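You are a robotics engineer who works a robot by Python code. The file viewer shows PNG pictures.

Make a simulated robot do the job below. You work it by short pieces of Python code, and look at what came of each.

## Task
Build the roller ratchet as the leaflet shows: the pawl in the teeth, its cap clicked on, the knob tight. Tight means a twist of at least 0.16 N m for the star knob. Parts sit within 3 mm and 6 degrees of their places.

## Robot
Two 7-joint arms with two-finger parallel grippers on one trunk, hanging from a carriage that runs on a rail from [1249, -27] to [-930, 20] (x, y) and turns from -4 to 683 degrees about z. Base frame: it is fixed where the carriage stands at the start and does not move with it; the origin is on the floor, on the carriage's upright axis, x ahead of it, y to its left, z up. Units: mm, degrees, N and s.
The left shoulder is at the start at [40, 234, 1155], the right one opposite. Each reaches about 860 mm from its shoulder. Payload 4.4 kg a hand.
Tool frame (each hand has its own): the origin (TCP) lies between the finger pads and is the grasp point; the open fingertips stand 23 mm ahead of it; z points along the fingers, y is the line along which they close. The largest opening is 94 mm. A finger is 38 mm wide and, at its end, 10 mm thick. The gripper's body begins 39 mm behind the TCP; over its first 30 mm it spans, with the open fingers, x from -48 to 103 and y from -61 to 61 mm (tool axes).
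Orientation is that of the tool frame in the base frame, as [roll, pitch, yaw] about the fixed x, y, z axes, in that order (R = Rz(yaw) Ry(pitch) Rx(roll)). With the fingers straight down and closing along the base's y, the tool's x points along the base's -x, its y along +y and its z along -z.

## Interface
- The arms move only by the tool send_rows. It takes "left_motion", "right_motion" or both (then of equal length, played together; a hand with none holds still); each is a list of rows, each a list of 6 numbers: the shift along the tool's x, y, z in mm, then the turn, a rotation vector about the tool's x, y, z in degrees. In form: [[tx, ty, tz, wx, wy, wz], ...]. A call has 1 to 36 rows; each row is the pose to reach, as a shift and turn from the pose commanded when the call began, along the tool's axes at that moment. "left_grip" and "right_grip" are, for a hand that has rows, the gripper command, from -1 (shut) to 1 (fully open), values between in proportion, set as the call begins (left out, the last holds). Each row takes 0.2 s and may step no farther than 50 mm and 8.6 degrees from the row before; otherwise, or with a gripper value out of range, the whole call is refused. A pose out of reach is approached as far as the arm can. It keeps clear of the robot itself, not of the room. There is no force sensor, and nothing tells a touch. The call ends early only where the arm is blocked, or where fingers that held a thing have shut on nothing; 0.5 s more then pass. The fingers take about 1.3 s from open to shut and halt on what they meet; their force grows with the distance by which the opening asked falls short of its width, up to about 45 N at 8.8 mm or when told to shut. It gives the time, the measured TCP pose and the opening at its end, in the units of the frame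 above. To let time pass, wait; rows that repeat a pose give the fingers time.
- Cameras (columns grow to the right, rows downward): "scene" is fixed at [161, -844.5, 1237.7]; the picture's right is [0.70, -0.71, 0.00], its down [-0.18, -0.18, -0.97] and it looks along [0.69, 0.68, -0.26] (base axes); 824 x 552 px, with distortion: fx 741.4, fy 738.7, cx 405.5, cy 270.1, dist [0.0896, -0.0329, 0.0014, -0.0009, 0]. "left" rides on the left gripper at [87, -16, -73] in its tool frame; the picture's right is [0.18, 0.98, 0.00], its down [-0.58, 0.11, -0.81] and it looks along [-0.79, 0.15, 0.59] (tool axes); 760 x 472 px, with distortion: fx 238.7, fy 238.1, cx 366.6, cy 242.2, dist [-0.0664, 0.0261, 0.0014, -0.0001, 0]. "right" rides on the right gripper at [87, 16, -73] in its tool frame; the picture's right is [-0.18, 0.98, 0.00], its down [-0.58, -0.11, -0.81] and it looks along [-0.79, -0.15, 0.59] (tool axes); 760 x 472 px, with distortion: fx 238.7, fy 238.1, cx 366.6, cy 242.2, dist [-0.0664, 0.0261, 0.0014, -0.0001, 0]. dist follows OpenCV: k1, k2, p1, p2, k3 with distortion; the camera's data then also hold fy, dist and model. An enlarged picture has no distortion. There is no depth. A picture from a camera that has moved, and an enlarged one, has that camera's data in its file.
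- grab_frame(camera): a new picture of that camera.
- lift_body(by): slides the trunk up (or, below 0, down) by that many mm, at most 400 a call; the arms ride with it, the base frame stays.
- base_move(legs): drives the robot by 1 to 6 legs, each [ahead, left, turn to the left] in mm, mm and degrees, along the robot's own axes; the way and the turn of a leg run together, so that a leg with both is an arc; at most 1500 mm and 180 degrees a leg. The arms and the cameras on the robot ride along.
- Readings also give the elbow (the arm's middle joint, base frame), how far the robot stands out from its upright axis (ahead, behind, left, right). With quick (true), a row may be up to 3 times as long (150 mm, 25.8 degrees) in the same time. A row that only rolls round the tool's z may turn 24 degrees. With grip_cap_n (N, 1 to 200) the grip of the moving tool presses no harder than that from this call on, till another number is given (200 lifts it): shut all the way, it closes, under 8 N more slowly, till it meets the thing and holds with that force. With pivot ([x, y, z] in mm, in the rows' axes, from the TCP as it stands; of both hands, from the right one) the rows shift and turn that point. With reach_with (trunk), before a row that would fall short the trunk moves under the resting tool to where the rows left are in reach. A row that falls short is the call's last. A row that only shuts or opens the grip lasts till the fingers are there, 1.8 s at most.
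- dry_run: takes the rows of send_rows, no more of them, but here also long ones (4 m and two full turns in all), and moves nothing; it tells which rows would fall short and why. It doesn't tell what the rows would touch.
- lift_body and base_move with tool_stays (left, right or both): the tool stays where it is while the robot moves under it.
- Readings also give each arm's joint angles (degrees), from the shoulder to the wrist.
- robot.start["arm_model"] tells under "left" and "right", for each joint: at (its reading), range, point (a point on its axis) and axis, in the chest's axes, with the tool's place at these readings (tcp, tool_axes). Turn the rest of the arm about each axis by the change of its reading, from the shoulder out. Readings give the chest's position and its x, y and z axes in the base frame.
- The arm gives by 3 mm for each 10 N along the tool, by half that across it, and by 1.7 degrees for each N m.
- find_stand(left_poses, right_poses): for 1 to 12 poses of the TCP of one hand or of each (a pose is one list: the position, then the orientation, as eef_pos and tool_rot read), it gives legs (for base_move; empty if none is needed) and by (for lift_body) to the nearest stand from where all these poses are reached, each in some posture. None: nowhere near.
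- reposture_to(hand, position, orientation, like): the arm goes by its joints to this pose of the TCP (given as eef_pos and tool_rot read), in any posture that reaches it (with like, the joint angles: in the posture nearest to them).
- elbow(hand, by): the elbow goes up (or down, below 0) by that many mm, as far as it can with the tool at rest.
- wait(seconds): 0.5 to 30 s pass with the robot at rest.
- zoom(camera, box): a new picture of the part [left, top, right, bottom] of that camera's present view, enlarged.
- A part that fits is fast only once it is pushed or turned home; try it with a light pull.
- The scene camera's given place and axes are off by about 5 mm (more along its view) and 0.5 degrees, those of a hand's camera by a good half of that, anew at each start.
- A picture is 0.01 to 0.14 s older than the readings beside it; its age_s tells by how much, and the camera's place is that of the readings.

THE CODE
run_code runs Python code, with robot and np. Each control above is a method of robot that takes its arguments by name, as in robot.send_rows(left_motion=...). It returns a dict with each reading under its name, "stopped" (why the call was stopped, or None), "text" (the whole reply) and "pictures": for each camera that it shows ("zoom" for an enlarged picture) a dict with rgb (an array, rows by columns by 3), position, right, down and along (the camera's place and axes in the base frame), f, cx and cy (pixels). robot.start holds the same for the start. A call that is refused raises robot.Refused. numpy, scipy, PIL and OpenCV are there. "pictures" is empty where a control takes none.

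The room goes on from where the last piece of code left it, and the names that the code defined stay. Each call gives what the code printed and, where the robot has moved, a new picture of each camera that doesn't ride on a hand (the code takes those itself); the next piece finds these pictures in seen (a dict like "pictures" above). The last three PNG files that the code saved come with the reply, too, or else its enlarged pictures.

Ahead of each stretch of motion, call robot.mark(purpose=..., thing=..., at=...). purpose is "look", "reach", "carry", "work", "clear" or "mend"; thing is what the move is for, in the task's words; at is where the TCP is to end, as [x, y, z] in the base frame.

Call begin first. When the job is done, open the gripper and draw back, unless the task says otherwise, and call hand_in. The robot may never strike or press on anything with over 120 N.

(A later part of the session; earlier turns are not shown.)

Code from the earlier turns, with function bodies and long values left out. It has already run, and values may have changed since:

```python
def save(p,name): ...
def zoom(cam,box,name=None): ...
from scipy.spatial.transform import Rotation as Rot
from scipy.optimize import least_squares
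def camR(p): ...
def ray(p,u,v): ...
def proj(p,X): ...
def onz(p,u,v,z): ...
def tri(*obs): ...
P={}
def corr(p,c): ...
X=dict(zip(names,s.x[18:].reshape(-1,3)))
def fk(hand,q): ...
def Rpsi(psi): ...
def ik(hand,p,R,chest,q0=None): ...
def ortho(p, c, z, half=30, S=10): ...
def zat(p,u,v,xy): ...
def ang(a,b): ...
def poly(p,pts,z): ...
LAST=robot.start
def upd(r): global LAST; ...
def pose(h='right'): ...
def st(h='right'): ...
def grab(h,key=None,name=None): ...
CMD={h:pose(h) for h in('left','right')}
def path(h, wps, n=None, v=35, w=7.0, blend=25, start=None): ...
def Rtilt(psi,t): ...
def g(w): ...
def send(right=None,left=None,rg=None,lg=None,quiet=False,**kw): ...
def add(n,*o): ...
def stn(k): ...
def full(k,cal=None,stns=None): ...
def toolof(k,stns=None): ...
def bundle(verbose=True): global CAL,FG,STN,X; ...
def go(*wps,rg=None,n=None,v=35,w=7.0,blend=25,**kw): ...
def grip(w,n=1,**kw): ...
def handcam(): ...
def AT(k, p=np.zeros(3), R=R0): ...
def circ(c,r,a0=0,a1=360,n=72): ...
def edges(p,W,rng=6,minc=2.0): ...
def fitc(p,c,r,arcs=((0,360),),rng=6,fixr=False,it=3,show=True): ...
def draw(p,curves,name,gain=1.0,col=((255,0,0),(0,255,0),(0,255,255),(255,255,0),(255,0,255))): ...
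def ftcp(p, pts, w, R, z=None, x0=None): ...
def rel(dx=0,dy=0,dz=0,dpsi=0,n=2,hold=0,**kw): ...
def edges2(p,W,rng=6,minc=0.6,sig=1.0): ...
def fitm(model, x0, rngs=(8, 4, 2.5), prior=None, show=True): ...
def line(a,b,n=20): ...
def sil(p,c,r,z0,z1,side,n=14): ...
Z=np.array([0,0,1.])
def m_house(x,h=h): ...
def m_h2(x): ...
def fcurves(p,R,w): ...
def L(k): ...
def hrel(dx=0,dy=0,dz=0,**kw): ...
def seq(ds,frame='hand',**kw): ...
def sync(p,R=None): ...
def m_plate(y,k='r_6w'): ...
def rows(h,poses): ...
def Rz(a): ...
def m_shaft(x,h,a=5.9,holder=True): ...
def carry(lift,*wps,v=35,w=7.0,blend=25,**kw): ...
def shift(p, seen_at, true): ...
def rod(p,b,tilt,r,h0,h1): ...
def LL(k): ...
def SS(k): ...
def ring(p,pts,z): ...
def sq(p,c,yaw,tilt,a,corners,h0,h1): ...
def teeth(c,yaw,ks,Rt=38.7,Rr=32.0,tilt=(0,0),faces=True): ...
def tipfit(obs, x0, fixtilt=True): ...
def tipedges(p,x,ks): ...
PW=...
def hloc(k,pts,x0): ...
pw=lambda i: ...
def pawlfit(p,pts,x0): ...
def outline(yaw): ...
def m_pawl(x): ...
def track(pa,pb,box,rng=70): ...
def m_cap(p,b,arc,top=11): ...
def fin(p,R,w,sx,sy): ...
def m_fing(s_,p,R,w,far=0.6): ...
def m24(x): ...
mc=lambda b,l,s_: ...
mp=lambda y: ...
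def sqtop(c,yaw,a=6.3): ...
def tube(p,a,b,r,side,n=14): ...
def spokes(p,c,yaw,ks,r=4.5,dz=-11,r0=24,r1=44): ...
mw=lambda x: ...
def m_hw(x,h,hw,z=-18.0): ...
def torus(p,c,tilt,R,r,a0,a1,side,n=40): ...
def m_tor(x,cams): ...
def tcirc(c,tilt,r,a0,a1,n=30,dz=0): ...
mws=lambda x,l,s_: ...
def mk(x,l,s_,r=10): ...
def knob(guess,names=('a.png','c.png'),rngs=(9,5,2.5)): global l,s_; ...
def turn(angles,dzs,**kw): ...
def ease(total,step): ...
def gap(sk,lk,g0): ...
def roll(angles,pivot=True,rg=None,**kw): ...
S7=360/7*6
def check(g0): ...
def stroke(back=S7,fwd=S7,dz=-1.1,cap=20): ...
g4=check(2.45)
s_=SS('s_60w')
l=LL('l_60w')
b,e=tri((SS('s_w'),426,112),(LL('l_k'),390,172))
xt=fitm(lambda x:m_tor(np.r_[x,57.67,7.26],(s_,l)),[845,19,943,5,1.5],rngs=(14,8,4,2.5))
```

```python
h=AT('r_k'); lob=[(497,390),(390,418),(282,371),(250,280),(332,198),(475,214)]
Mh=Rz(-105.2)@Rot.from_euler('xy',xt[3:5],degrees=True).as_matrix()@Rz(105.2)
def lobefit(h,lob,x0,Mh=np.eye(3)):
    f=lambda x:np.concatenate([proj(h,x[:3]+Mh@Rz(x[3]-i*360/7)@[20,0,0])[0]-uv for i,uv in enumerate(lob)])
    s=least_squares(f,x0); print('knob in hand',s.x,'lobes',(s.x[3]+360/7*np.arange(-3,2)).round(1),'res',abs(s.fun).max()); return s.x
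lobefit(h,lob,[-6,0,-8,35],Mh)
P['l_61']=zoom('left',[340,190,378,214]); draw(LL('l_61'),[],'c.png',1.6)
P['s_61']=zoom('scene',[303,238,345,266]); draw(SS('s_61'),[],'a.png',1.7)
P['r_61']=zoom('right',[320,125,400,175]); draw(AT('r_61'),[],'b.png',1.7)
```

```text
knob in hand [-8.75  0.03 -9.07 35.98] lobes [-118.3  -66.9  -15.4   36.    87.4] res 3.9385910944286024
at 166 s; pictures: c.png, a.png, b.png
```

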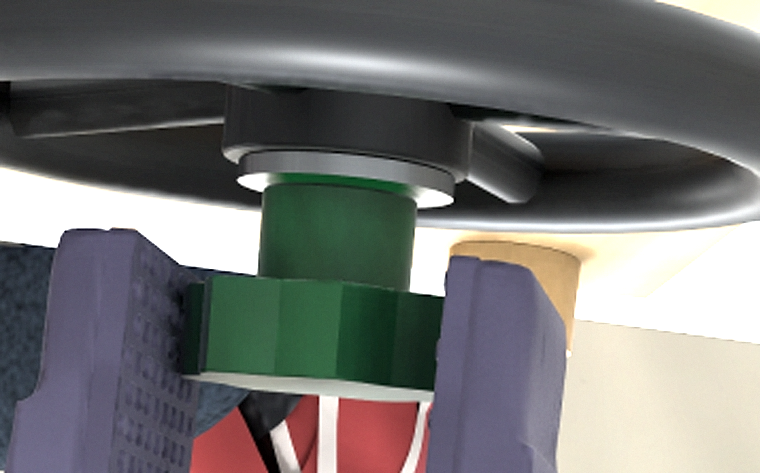

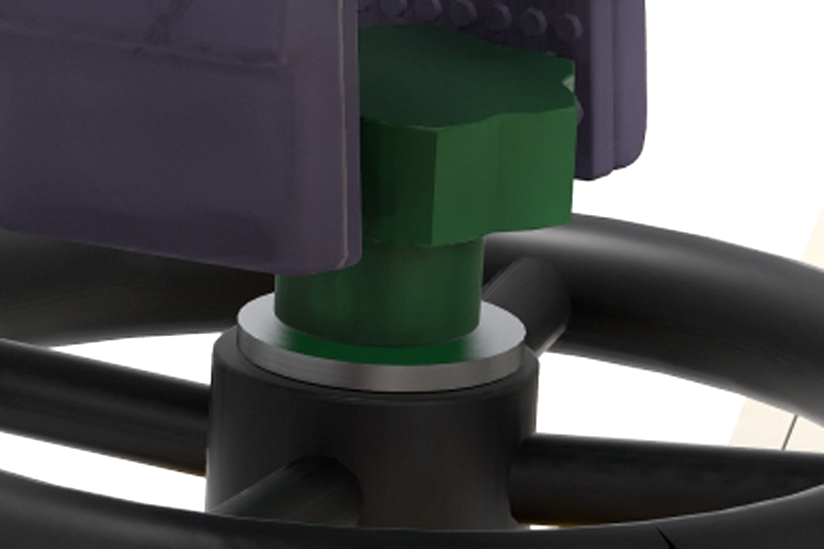

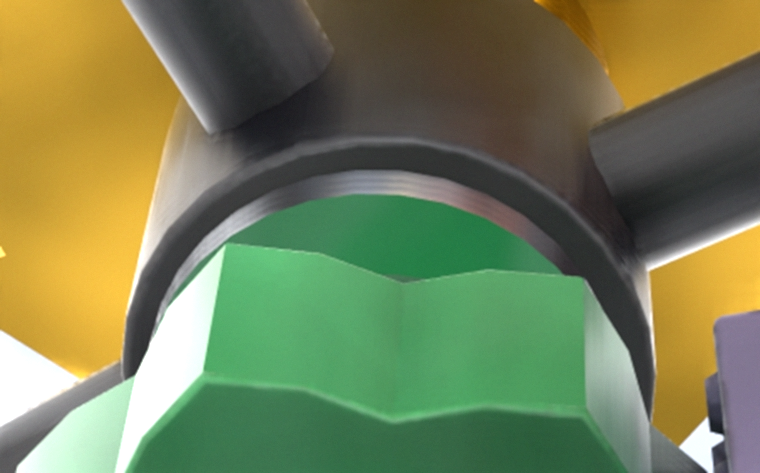

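```python
def gap2(s_,l,x0,tilt):
    M=Rot.from_euler('xy',tilt,degrees=True).as_matrix()
    def f(x):
        w=x[:3]; k=w+M@x[3:6]
        out=[(l,tcirc(w,tilt,13.95,20,160,30)),(l,tcirc(w,tilt,13.95,180,215,10)),(l,tcirc(w,tilt,13.95,325,360,10)),(s_,tcirc(w,tilt,13.95,115,350,60))]
        out+=[(l,tcirc(k,tilt,10,10,170,30)),(s_,tcirc(k,tilt,10,150,315,40))]
        out+=[(p,tube(p,k+M@[0,0,1],k+M@[0,0,5],10,sd)) for p in(l,s_) for sd in(1,-1)]
        return out
    x=fitm(f,x0,rngs=(8,5,2.5)); draw(s_,[w for p,w in f(x) if p is s_],'a.png',1.5); return x
x=gap2(SS('s_61'),LL('l_61'),[845.6,19,953.2,0,0,0.5],xt[3:5])
```

```text
fit [845.86  19.34 953.32  -0.9   -0.26   0.81] sd [0.05 0.06 0.02 0.06 0.08 0.03] [(30, 0.49), (10, 0.65), (8, 0.88), (59, 0.25), (22, 0.49), (25, 0.3), (13, 0.43), (13, 0.33), (12, 0.37), (11, 0.57)]
at 166 s; pictures: a.png
```

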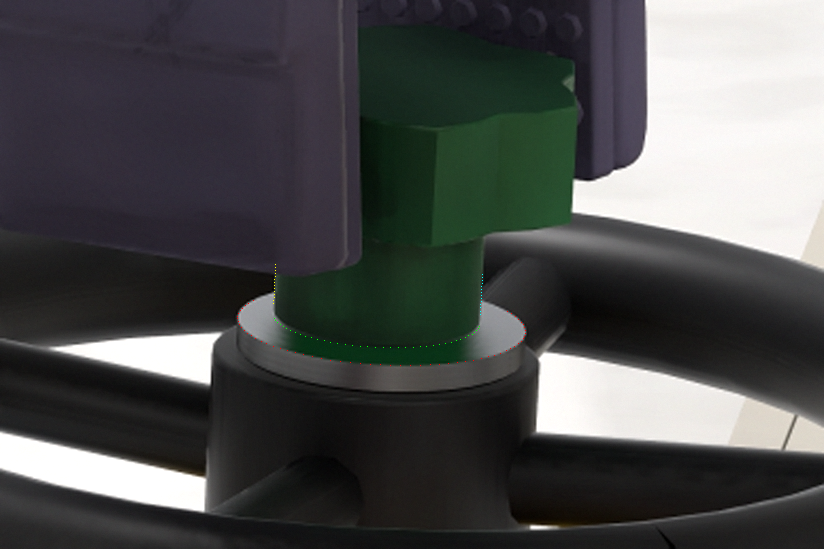

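```python
robot.mark(purpose='mend',thing='star knob',at=[843,24,987])
grip(62)
P['s_62']=zoom('scene',[255,225,385,325],'a.png'); P['l_62']=zoom('left',[290,140,430,227],'c.png'); P['r_62']=zoom('right',[255,110,455,245]); draw(AT('r_62'),[],'b.png',1.5)
```

```text
right t 166.7 pos [845.7  27.9 986.7] psi 104.70 lean [-0.07 -0.12] w 62.1 q [58.9, 11.6, -76.6, 101.3, -119.0, 101.2, 158.3] stopped None
   meas-cmd [ 2.73  4.16 -0.79] [-0.12  0.07 -0.3 ]
at 167 s; pictures: scene, a.png, c.png, b.png
```

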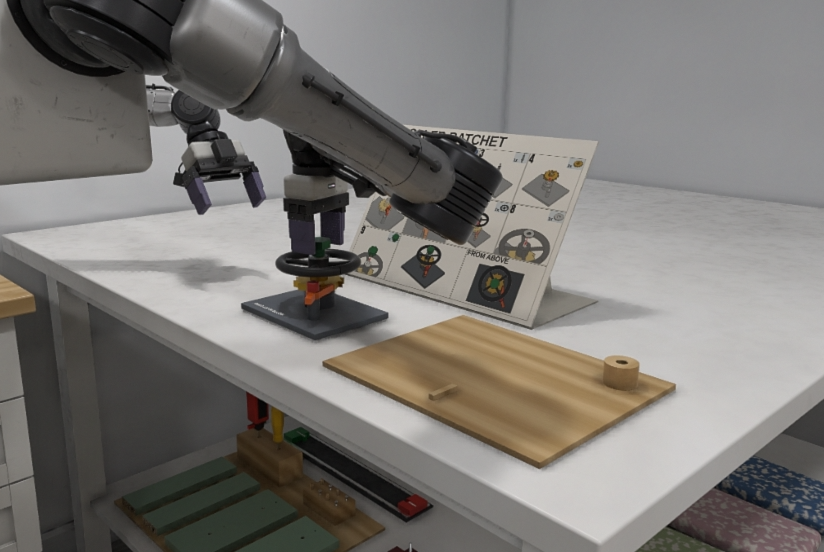

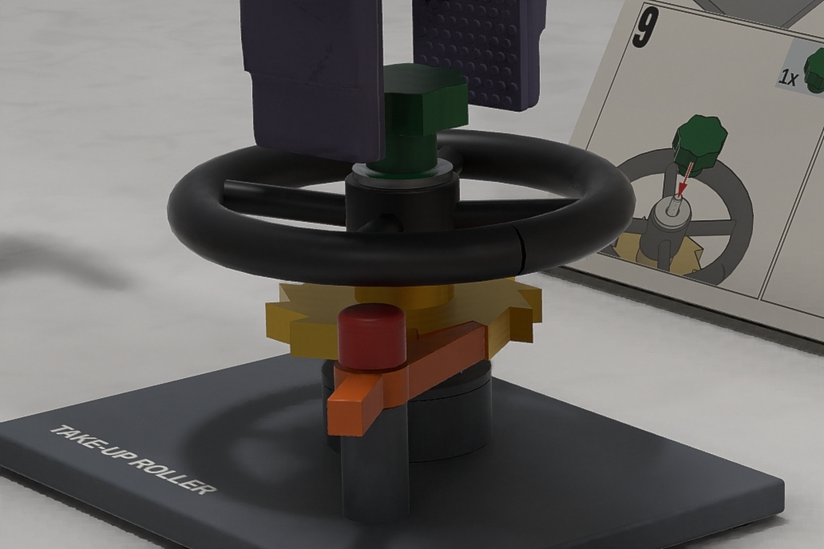

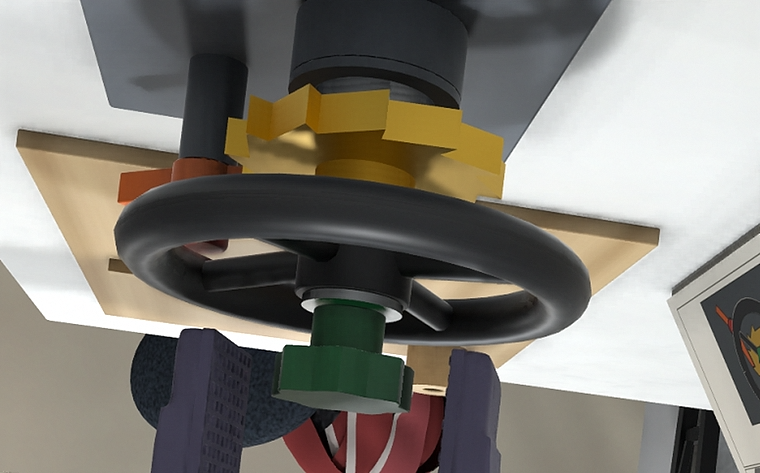

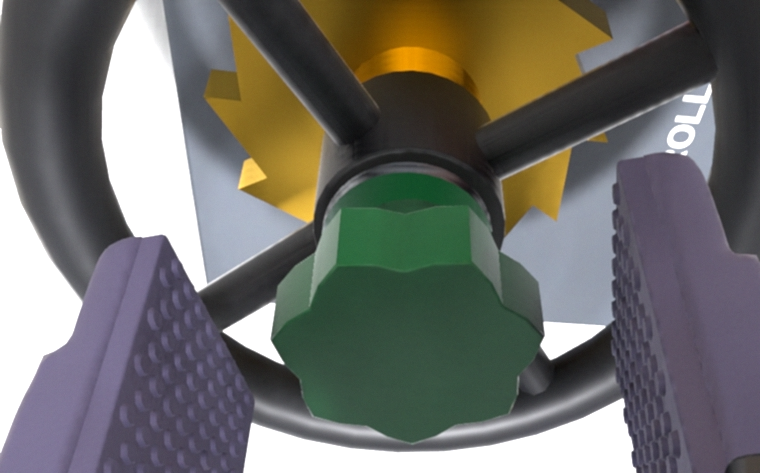

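```python
s_=SS('s_62'); l=LL('l_62')
xt=fitm(lambda x:m_tor(np.r_[x,57.67,7.26],(s_,l)),[843.3,25,942.2,0,0.2],rngs=(8,4,2.5))
P['l_63']=zoom('left',[340,190,378,214]); P['s_63']=zoom('scene',[303,238,345,266])
x=gap2(SS('s_63'),LL('l_63'),[843.6,24.8,952.6,-0.5,0,0.8],[0,0])
kk=lobefit(AT('r_62'),[(509,414),(412,443),(308,411),(272,337),(336,265),(472,264),(544,335)],[0,0,-8,38])
def edgeang(k,a,b,z=873-987):
    h=AT(k); A,B=onz(h,*a,z),onz(h,*b,z); E=edges2(h,line(A,B,60),5); W=np.array([onz(h,u,v,z) for u,v in E[:,1:3]])
    c=np.polyfit(W[:,0],W[:,1],1); return np.degrees(np.arctan(c[0])),np.std(np.polyval(c,W[:,0])-W[:,1])
print(edgeang('r_k',(169,10),(198,212)),edgeang('r_62',(166,10),(196,212)))
P['r_63']=zoom('right',[280,10,530,170]); draw(AT('r_63'),[],'b.png',1.5)
print(edgeang('r_60',(57,240),(82,455)),edgeang('r_63',(57,240),(82,455)))
P['l_63b']=zoom('left',[315,135,405,191]); draw(LL('l_63b'),[],'c.png',1.6)
```

```text
fit [842.6   24.6  942.2   -0.15  -0.09] sd [0.05 0.09 0.04 0.06 0.05] [(50, 0.38), (37, 0.56), (42, 0.7), (50, 0.41), (38, 0.47), (49, 0.46)]
  fit [842.97  24.4  952.52  -0.33   0.06   0.63] sd [0.03 0.04 0.01 0.05 0.08 0.03] [(30, 0.02), (10, 0.13), (10, 0.51), (58, 0.24), (12, 0.24), (24, 0.17), (13, 0.32), (14, 0.42), (13, 0.34), (2, 0.5)]
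knob in hand [-0.18  0.06 -9.4  41.24] lobes [-113.   -61.6  -10.2   41.2   92.7] res 3.4761898626544507
(np.float64(-16.80536909174931), np.float64(0.02666437565212047)) (np.float64(-16.147753710518213), np.float64(0.03261128763818604))
(np.float64(-16.788764895629072), np.float64(0.04873656011243454)) (np.float64(-17.41620467042423), np.float64(0.41987768262498154))
at 167 s; pictures: a.png, b.png, c.png
```

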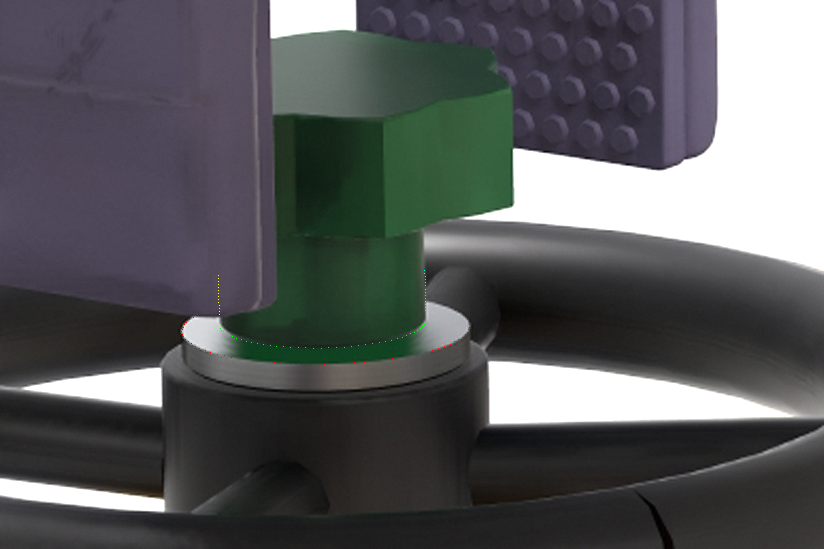

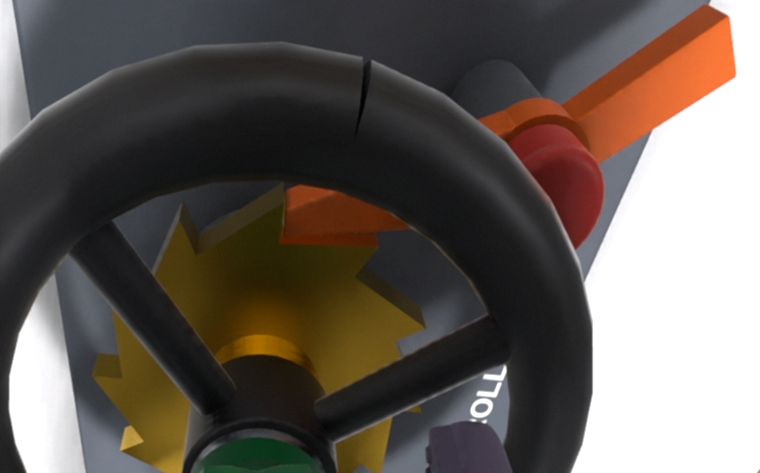

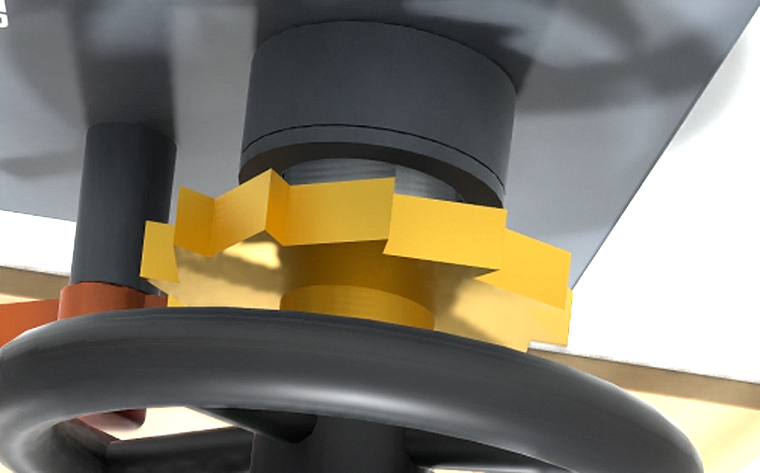

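```python
P['s_k2']=zoom('scene',[275,215,365,275]); P['l_k2']=zoom('left',[315,180,395,230]); gap('s_k2','l_k2',0.6)
robot.mark(purpose='work',thing='star knob',at=[843,24,987])
PIV=np.array([0.,0,0])
def state(tag):
    P['r_'+tag]=zoom('right',[255,110,455,245]); P['s_'+tag]=zoom('scene',[265,240,375,315]); P['s_z'+tag]=zoom('scene',[303,238,345,266])
    h=AT('r_'+tag); psi=np.degrees(np.arctan2(-CMD['right'][1][1,0],-CMD['right'][1][0,0]))
    a,b=[proj(h,Rz(105-psi)@onz(h,*uv,-114))[0] for uv in((166,10),(196,212))]
    e=edgeang('r_'+tag,a,b); print(tag,'cmd psi %.2f seen psi %.2f (sd %.2f) lag %.2f'%(psi,88.55-e[0],e[1],88.55-e[0]-psi))
state('t0')
seq([(0,0,0,1.2)],rg=0,grip_cap_n=30); state('t1')
seq([(0,0,-0.8,-1.2),(0,0,-1.5,-2.5)]); state('t2')
draw(AT('r_t2'),[],'b.png',1.5); save(P['s_t2'],'a.png')
for k in('t1','t2'): print(k,'seam',track(P['s_t0'],P['s_'+k],(555,180,600,255),20),'knob',track(P['s_zt0'],P['s_z'+k],(360,95,520,245),30))
```

```text
fit [842.61  24.34 952.57   0.84 843.    24.49] sd [0.04 0.09 0.02 0.06 0.04 0.07] [(13, 0.27), (13, 0.26), (9, 0.86), (13, 0.36), (23, 0.7), (24, 0.98), (30, 0.01), (10, 0.24), (10, 0.26), (50, 0.01)]
t0 cmd psi 105.00 seen psi 104.70 (sd 0.03) lag -0.30
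right t 167.9 pos [845.6  27.9 986.8] psi 106.30 lean [-0.1  -0.03] w 38.2 q [59.1, 11.6, -76.8, 101.3, -118.8, 101.0, 157.0] stopped None
   meas-cmd [ 2.63  4.16 -0.69] [-0.03  0.1   0.1 ]
t1 cmd psi 106.20 seen psi 106.17 (sd 0.03) lag -0.03
right t 168.7 pos [846.1  27.8 986.8] psi 104.10 lean [-0.05  0.19] w 36.3 q [58.8, 11.7, -76.5, 101.3, -119.1, 101.2, 158.8] stopped None
   meas-cmd [3.13 4.06 0.81] [0.19 0.05 0.4 ]
t2 cmd psi 103.70 seen psi 104.07 (sd 0.03) lag 0.37
t1 seam (array([-0.07, -0.17]), np.float32(0.9751618)) knob (array([0.3 , 0.37]), np.float32(0.8447185))
t2 seam (array([-6.13,  1.67]), np.float32(0.8831979)) knob (array([2.7 , 0.13]), np.float32(0.8326806))
at 169 s; pictures: scene, b.png, a.png
```

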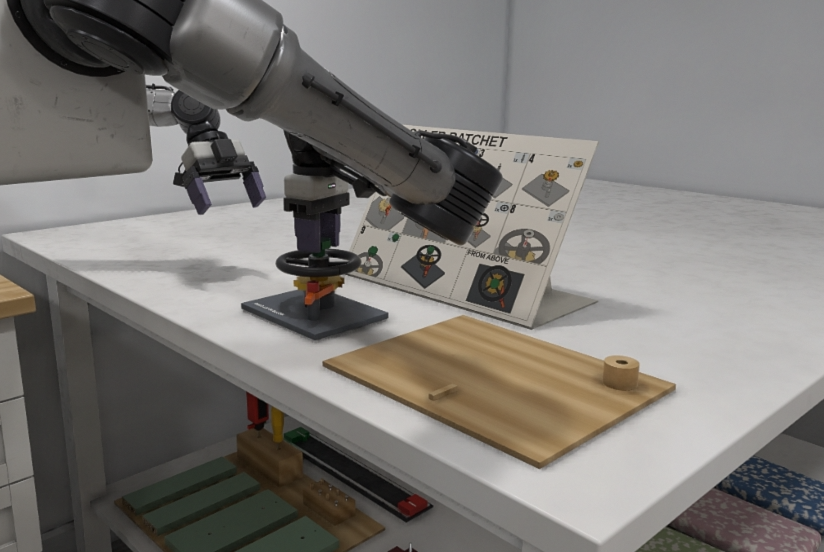

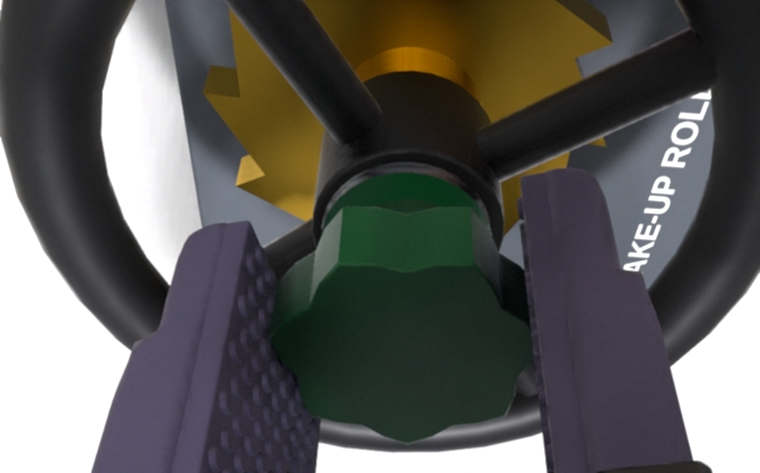

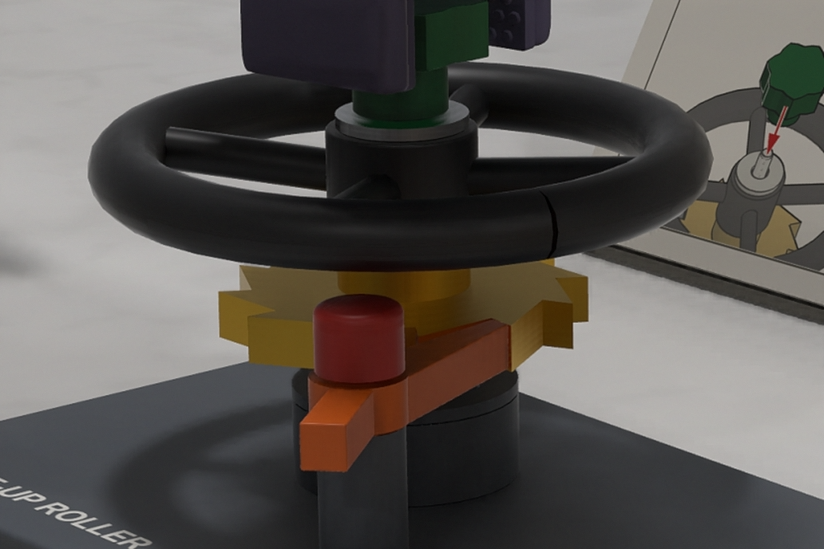

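```python
seq([(0,0,0,-0.8),(0,0,0,-1.6)]); state('t3')
draw(AT('r_t3'),[],'b.png',1.5); save(P['s_t3'],'a.png')
def rep(k,ref='t2'): print(k,'seam',track(P['s_'+ref],P['s_'+k],(535,190,570,255),20),'knob',track(P['s_z'+ref],P['s_z'+k],(375,120,400,240),30),'ratchet',track(P['s_'+ref],P['s_'+k],(530,275,595,355),12),'housing',track(P['s_'+ref],P['s_'+k],(410,390,530,510),12),'in hand',track(P['r_'+ref],P['r_'+k],(325,195,490,280),15))
rep('t3')
```

```text
right t 169.3 pos [846.2  27.5 986.8] psi 102.60 lean [-0.04  0.2 ] w 36.3 q [58.5, 11.7, -76.2, 101.4, -119.3, 101.3, 160.2] stopped None
   meas-cmd [3.23 3.76 0.81] [0.2  0.04 0.5 ]
t3 cmd psi 102.10 seen psi 102.57 (sd 0.02) lag 0.47
t3 seam (array([-3.05,  1.04]), np.float32(0.97739595)) knob (array([-3.02,  1.34]), np.float32(0.970102)) ratchet (array([0.42, 0.81]), np.float32(0.9864)) housing (array([-0.23, -0.14]), np.float32(0.9946243)) in hand (array([-0.09, -0.05]), np.float32(0.9896532))
at 169 s; pictures: scene, b.png, a.png
```

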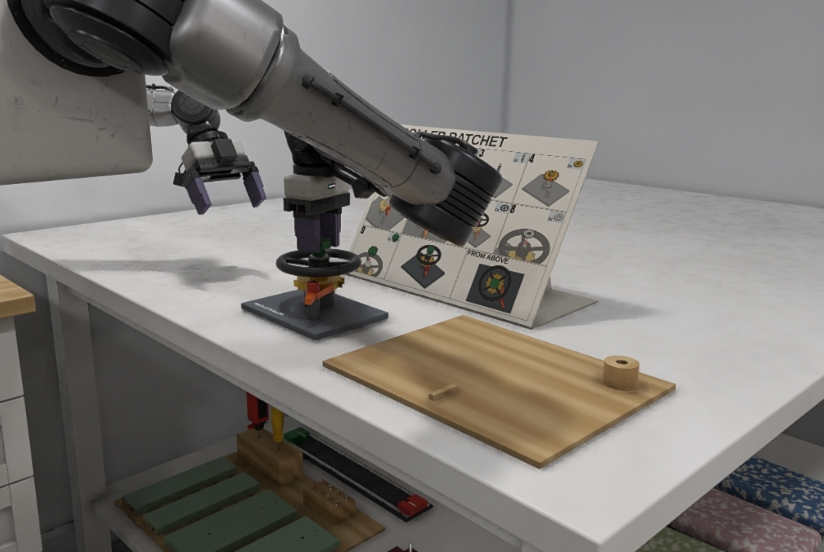

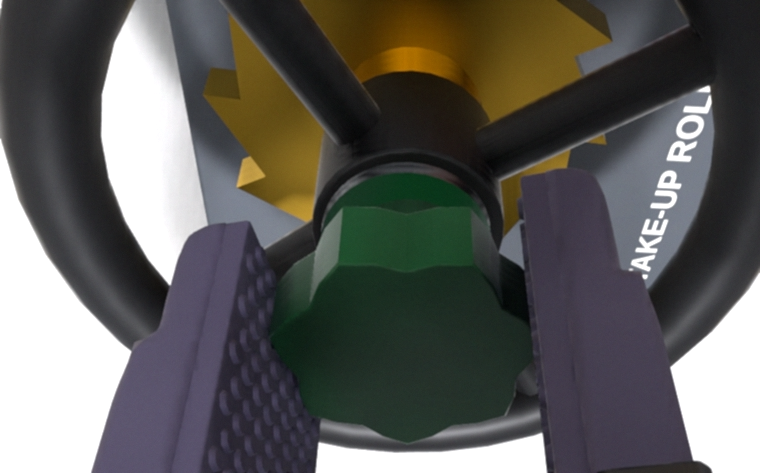

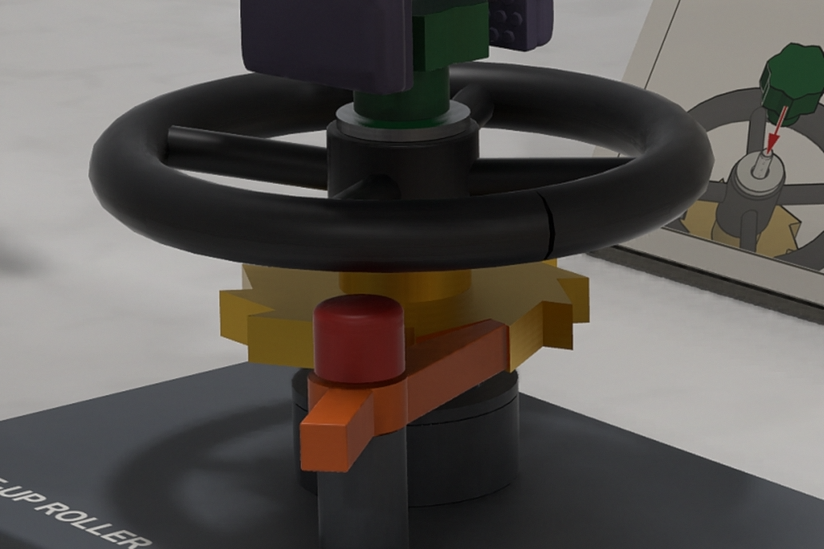

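```python
seq([(0,0,0,-0.8),(0,0,0,-1.6)]); state('t4')
draw(AT('r_t4'),[],'b.png',1.5); save(P['s_t4'],'a.png'); rep('t4','t3')
for k in('t0','t1','t2','t3','t4'):
    print(k,'spoke in hand',track(P['r_t2'],P['r_'+k],(560,25,715,125),15)[0],track(P['r_t2'],P['r_'+k],(240,10,370,140),15)[0],'knob',track(P['r_t2'],P['r_'+k],(325,195,490,280),15)[0])
```

```text
right t 169.9 pos [846.9  25.7 985.9] psi 101.40 lean [-0.24  0.16] w 36.3 q [58.4, 11.6, -76.0, 101.2, -119.3, 101.5, 161.2] stopped None
   meas-cmd [ 3.93  1.96 -0.09] [0.16 0.23 0.9 ]
t4 cmd psi 100.50 seen psi 101.46 (sd 0.03) lag 0.96
t4 seam (array([-2.8 , -0.43]), np.float32(0.9704138)) knob (array([-2.83, -0.26]), np.float32(0.96019244)) ratchet (array([-0.1 ,  0.37]), np.float32(0.98931265)) housing (array([-0.41, -0.26]), np.float32(0.9882843)) in hand (array([-0.01,  0.07]), np.float32(0.9900969))
t0 spoke in hand [ 0.04 -5.26] [-1.01  3.03] knob [-1.62  0.9 ]
t1 spoke in hand [-8.99  9.28] [0.93 0.01] knob [-0.23  0.01]
t2 spoke in hand [-0.  0.] [0. 0.] knob [-0.01  0.  ]
t3 spoke in hand [ 3.9  -5.89] [-1.14  2.18] knob [-0.09 -0.05]
t4 spoke in hand [-0.9  -4.31] [-2.08  3.16] knob [-0.05  0.03]
at 170 s; pictures: scene, b.png, a.png
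```

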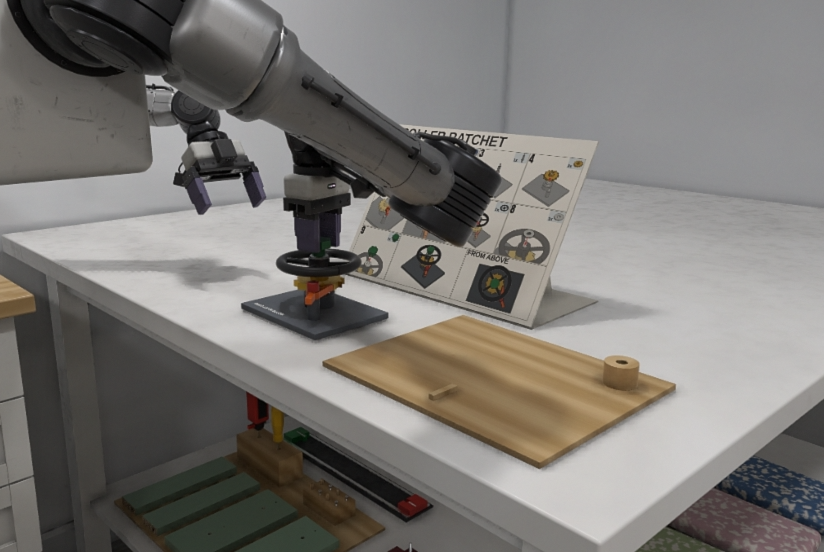

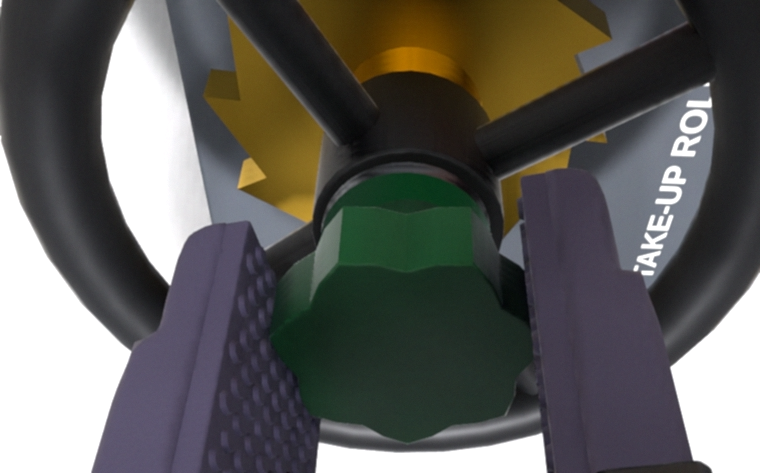

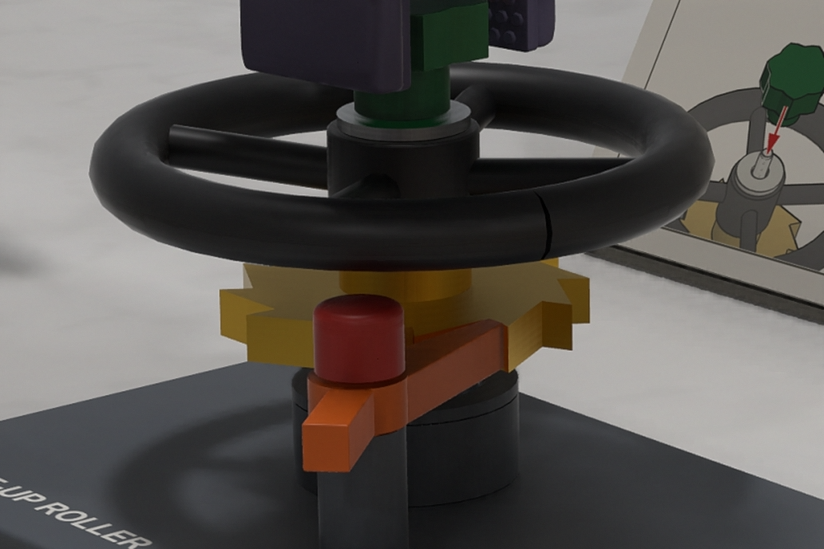

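```python
P['l_t4']=zoom('left',[290,140,430,227],'c.png'); s_=SS('s_t4'); l=LL('l_t4')
xt=fitm(lambda x:m_tor(np.r_[x,57.67,7.26],(s_,l)),[843.5,24.8,942.2,0,0.2],rngs=(8,4,2.5))
W=np.array([onz(s_,u,v,915.3) for u,v in[(220,290),(246,315),(572,304),(590,278)]]); print('ratchet',[round(float(ang(xt,w)),1) for w in W])
h=AT('r_t4'); kz=onz(h,410,340,-9)
sp=lambda x:spokes(h,np.r_[x[1:3],-37.5],x[0],(135,225),4.3,-9.2,24,46)
a1=ang(onz(h,490,140,-46.7),onz(h,705,55,-46.7)); a2=ang(onz(h,352,128,-46.7),onz(h,262,10,-46.7)); print('handwheel yaw',(a1+101.46-45+45)%90-45,(a2+101.46-45+45)%90-45)
f=lambda x:np.concatenate([proj(s_,PW[i]@Rz(x[0]).T+[795.6+x[1],-20.45+x[2],915.3])[0]-[u,v] for i,u,v in[(4,302,424),(5,346,426),(0,504,325)]]+[x[1:]/0.3])
s=least_squares(f,[-20,0,0]); print('pawl rot (leaflet about -21.3)',s.x,s.fun)
```

```text
fit [843.34  24.26 942.2    0.16   0.15] sd [0.05 0.08 0.03 0.05 0.04] [(50, 0.47), (37, 0.34), (36, 0.34), (50, 0.48), (30, 1.33), (47, 0.31)]
ratchet [144.0, 173.6, -66.9, -37.7]
handwheel yaw -20.135333100771163 -11.741149552142545
pawl rot (leaflet about -21.3) [-20.03  -0.43  -0.19] [-1.14 -0.09  1.11 -1.33  0.43 -1.84 -1.44 -0.65]
at 170 s; pictures: c.png
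```

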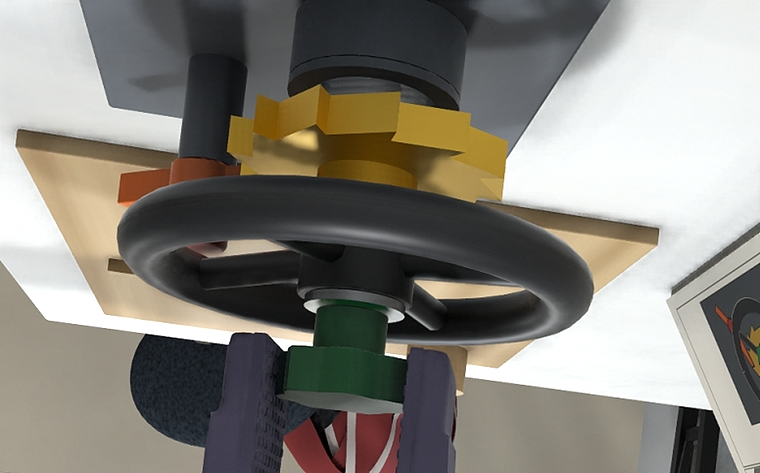

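```python
def seam(p,u,v,c):
    o,d=ray(p,u,v); a=d[:2]@d[:2]; b=2*d[:2]@(o[:2]-c[:2]); cc=(o[:2]-c[:2])@(o[:2]-c[:2])-64.93**2; t=(-b-np.sqrt(b*b-4*a*cc))/2/a; return ang(c,o+t*d)+90
print('handwheel yaw at first %.1f, now %.1f'%(seam(SS('s_49b'),611,220,np.array([843.3,25.2])),seam(SS('s_t4'),550,232,xt)))
seq([(0,0,0.4,2),(0,0,0.8,4.5),(0,0,1,6.3)]); state('t5')
draw(AT('r_t5'),[],'b.png',1.5); save(P['s_t5'],'a.png')
k='t5'; print('spokes in hand vs t4',track(P['r_t4'],P['r_'+k],(560,25,715,125),25)[0],track(P['r_t4'],P['r_'+k],(240,26,370,140),25)[0],'knob',track(P['r_t4'],P['r_'+k],(325,195,490,280),15)[0])
```

```text
handwheel yaw at first 2.0, now -12.0
right t 170.8 pos [846.4  25.5 985.9] psi 106.60 lean [ 0.03 -0.1 ] w 36.3 q [59.1, 11.7, -76.8, 101.3, -118.9, 101.0, 156.5] stopped None
   meas-cmd [ 3.43  1.76 -1.09] [-0.1  -0.03 -0.2 ]
t5 cmd psi 106.80 seen psi 106.56 (sd 0.03) lag -0.24
spokes in hand vs t4 [-0.44  5.55] [ 3.   -2.09] knob [-0.02 -0.05]
at 171 s; pictures: scene, b.png, a.png
```

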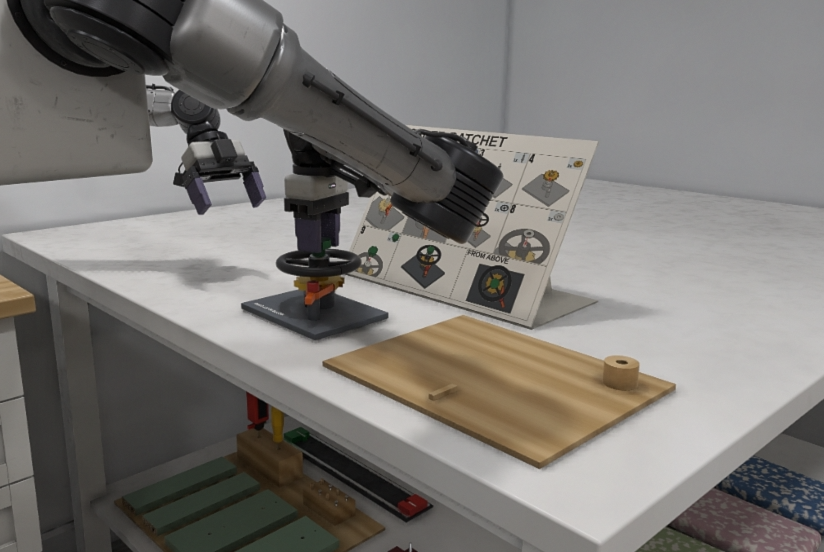

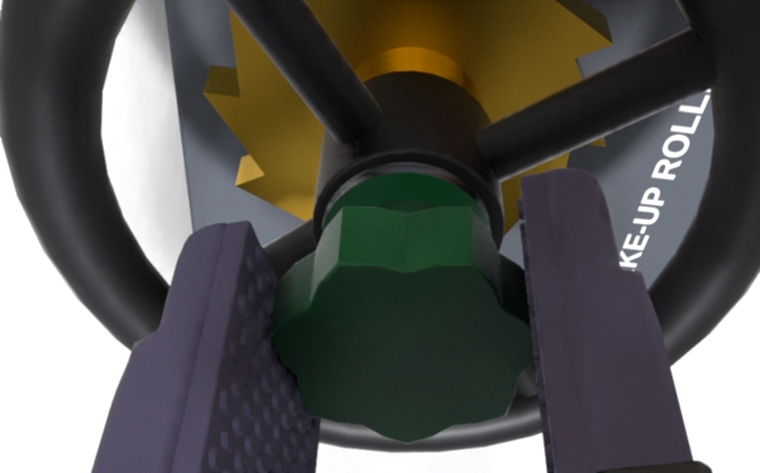

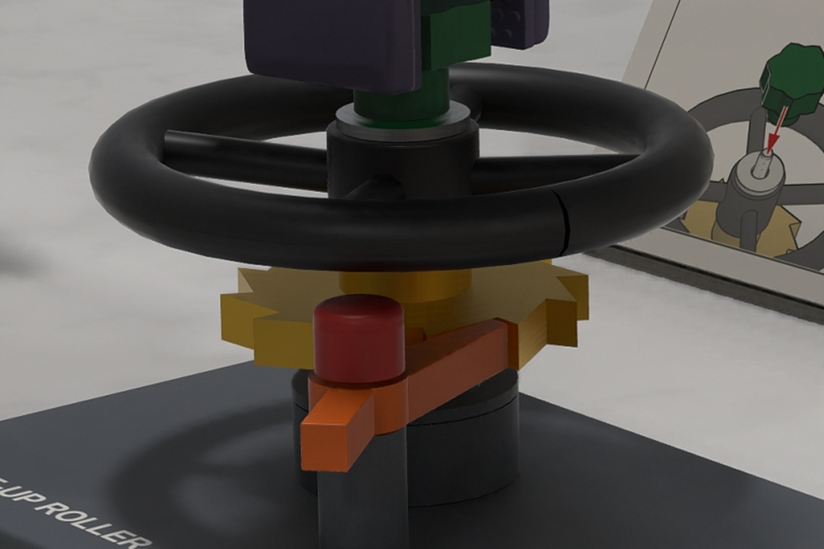

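```python
robot.mark(purpose='clear',thing='star knob',at=[810,-90,1110])
grip(62)
p,R=CMD['right']
send(right=[(p+6*Z,R)]+path('right',[(p+80*Z,R),(np.array([810,-90,1110.]),R)],start=(p+6*Z,R)),rg=94,grip_cap_n=200)
P['s_f']=zoom('scene',[245,215,395,340],'a.png'); P['l_f']=zoom('left',[290,130,430,227],'c.png')
P['r_f']=zoom('right',[270,60,450,190],'b.png')
```

```text
right t 171.7 pos [846.5  25.4 985.8] psi 106.60 lean [ 0.03 -0.1 ] w 61.7 q [59.1, 11.7, -76.8, 101.3, -118.9, 101.0, 156.5] stopped None
   meas-cmd [ 3.53  1.66 -1.19] [-0.1  -0.03 -0.2 ]
right t 173.9 pos [ 813.9  -87.  1109. ] psi 106.60 lean [0. 0.] w 93.7 q [76.9, 30.8, -77.9, 123.3, -96.6, 100.5, 163.9] stopped None
   meas-cmd [ 3.9  3.  -1. ] [ 0.  -0.  -0.2]
at 174 s; pictures: scene, a.png, c.png, b.png
```

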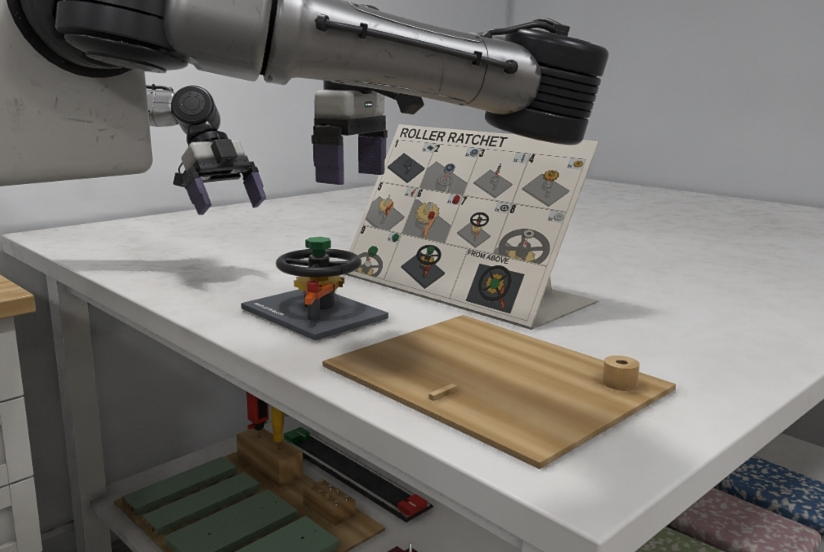

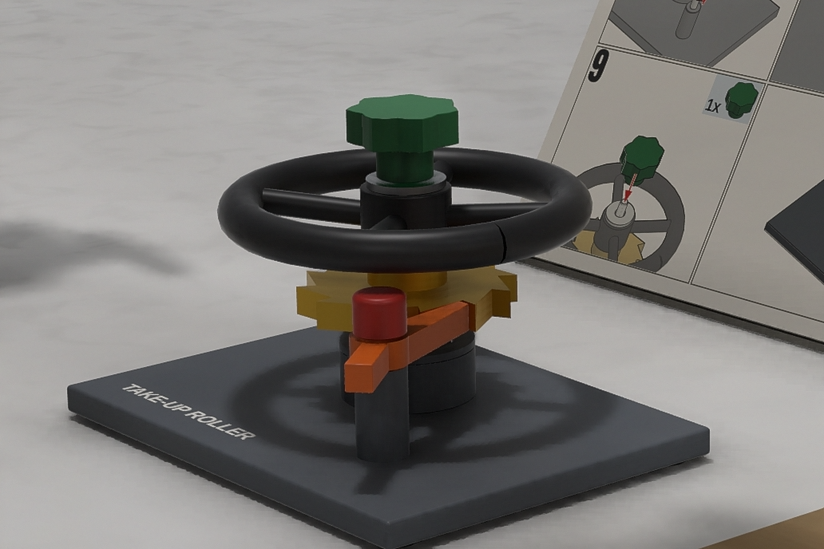

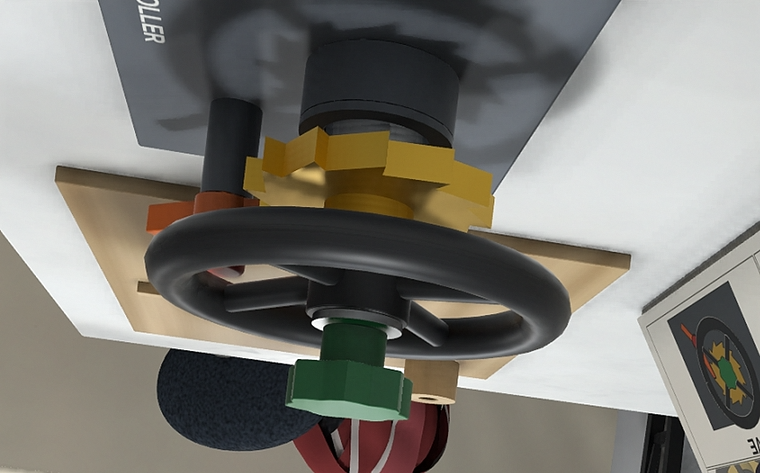

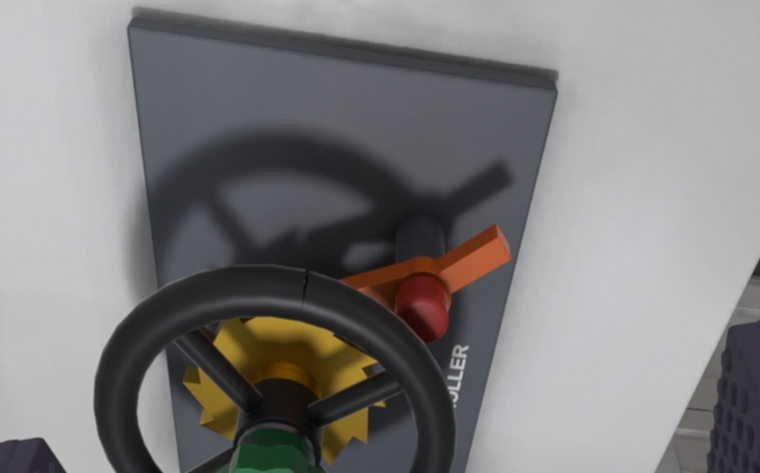

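```python
xt=fitm(lambda x:m_tor(np.r_[x,57.67,7.26],(SS('s_f'),LL('l_f'))),[843.5,24.8,942.2,0,0.2],rngs=(6,4,2.5))
P['s_g']=zoom('scene',[265,240,375,315]); P['s_h']=zoom('scene',[290,268,352,310]); draw(SS('s_h'),[],'a.png',1.4)
print('cap vs just after the click (px)',track(P['s_49b'],P['s_g'],(318,292,402,385),10),'pawl',track(P['s_49b'],P['s_g'],(295,395,385,478),10),'housing',track(P['s_49b'],P['s_g'],(440,410,530,510),10))
P['s_i']=zoom('scene',[303,238,345,266]); P['l_i']=zoom('left',[340,190,378,214])
x=gap2(SS('s_i'),LL('l_i'),[843.6,24.5,952.55,-0.3,0,0.65],[0,0]); draw(SS('s_h'),[],'a.png',1.4)
print('plate corners',[onz(SS('s_f'),u,v,873) for u,v in[(67,386),(390,521),(710,427)]],X['pl_FL'],X['pl_FR'],X['pl_BR'])
```

```text
fit [843.17  24.25 942.33  -0.18  -0.1 ] sd [0.06 0.09 0.04 0.06 0.06] [(50, 0.25), (40, 0.55), (44, 0.79), (50, 0.46), (40, 0.25), (46, 0.45)]
cap vs just after the click (px) (array([-0.2 ,  0.22]), np.float32(0.94305)) pawl (array([-1.8 , -0.06]), np.float32(0.9828184)) housing (array([0.15, 0.14]), np.float32(0.95517284))
  fit [843.35  23.88 952.58  -0.11   0.29   0.88] sd [0.05 0.05 0.02 0.06 0.09 0.04] [(30, 0.26), (10, 0.38), (10, 1.51), (59, 0.24), (27, 1.49), (27, 0.38), (14, 0.35), (12, 1.0), (12, 0.5), (13, 0.01)]
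plate corners [array([760.84, 116.07, 873.  ]), array([757.94, -71.64, 873.  ]), array([895.19, -75.4 , 873.  ])] [760.68 116.23 873.04] [755.97 -72.37 873.02] [895.28 -76.13 872.99]
at 174 s; pictures: a.png
```

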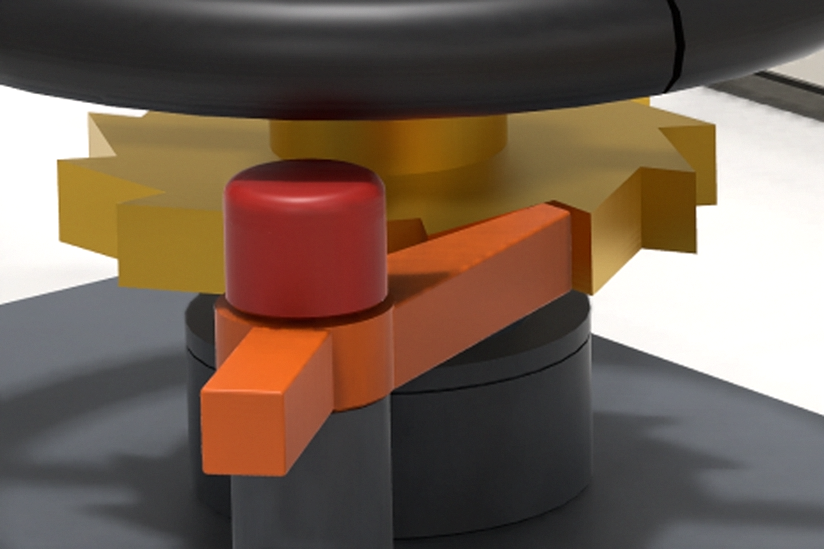

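Request:
hand_in()

```text
Handed in.
```

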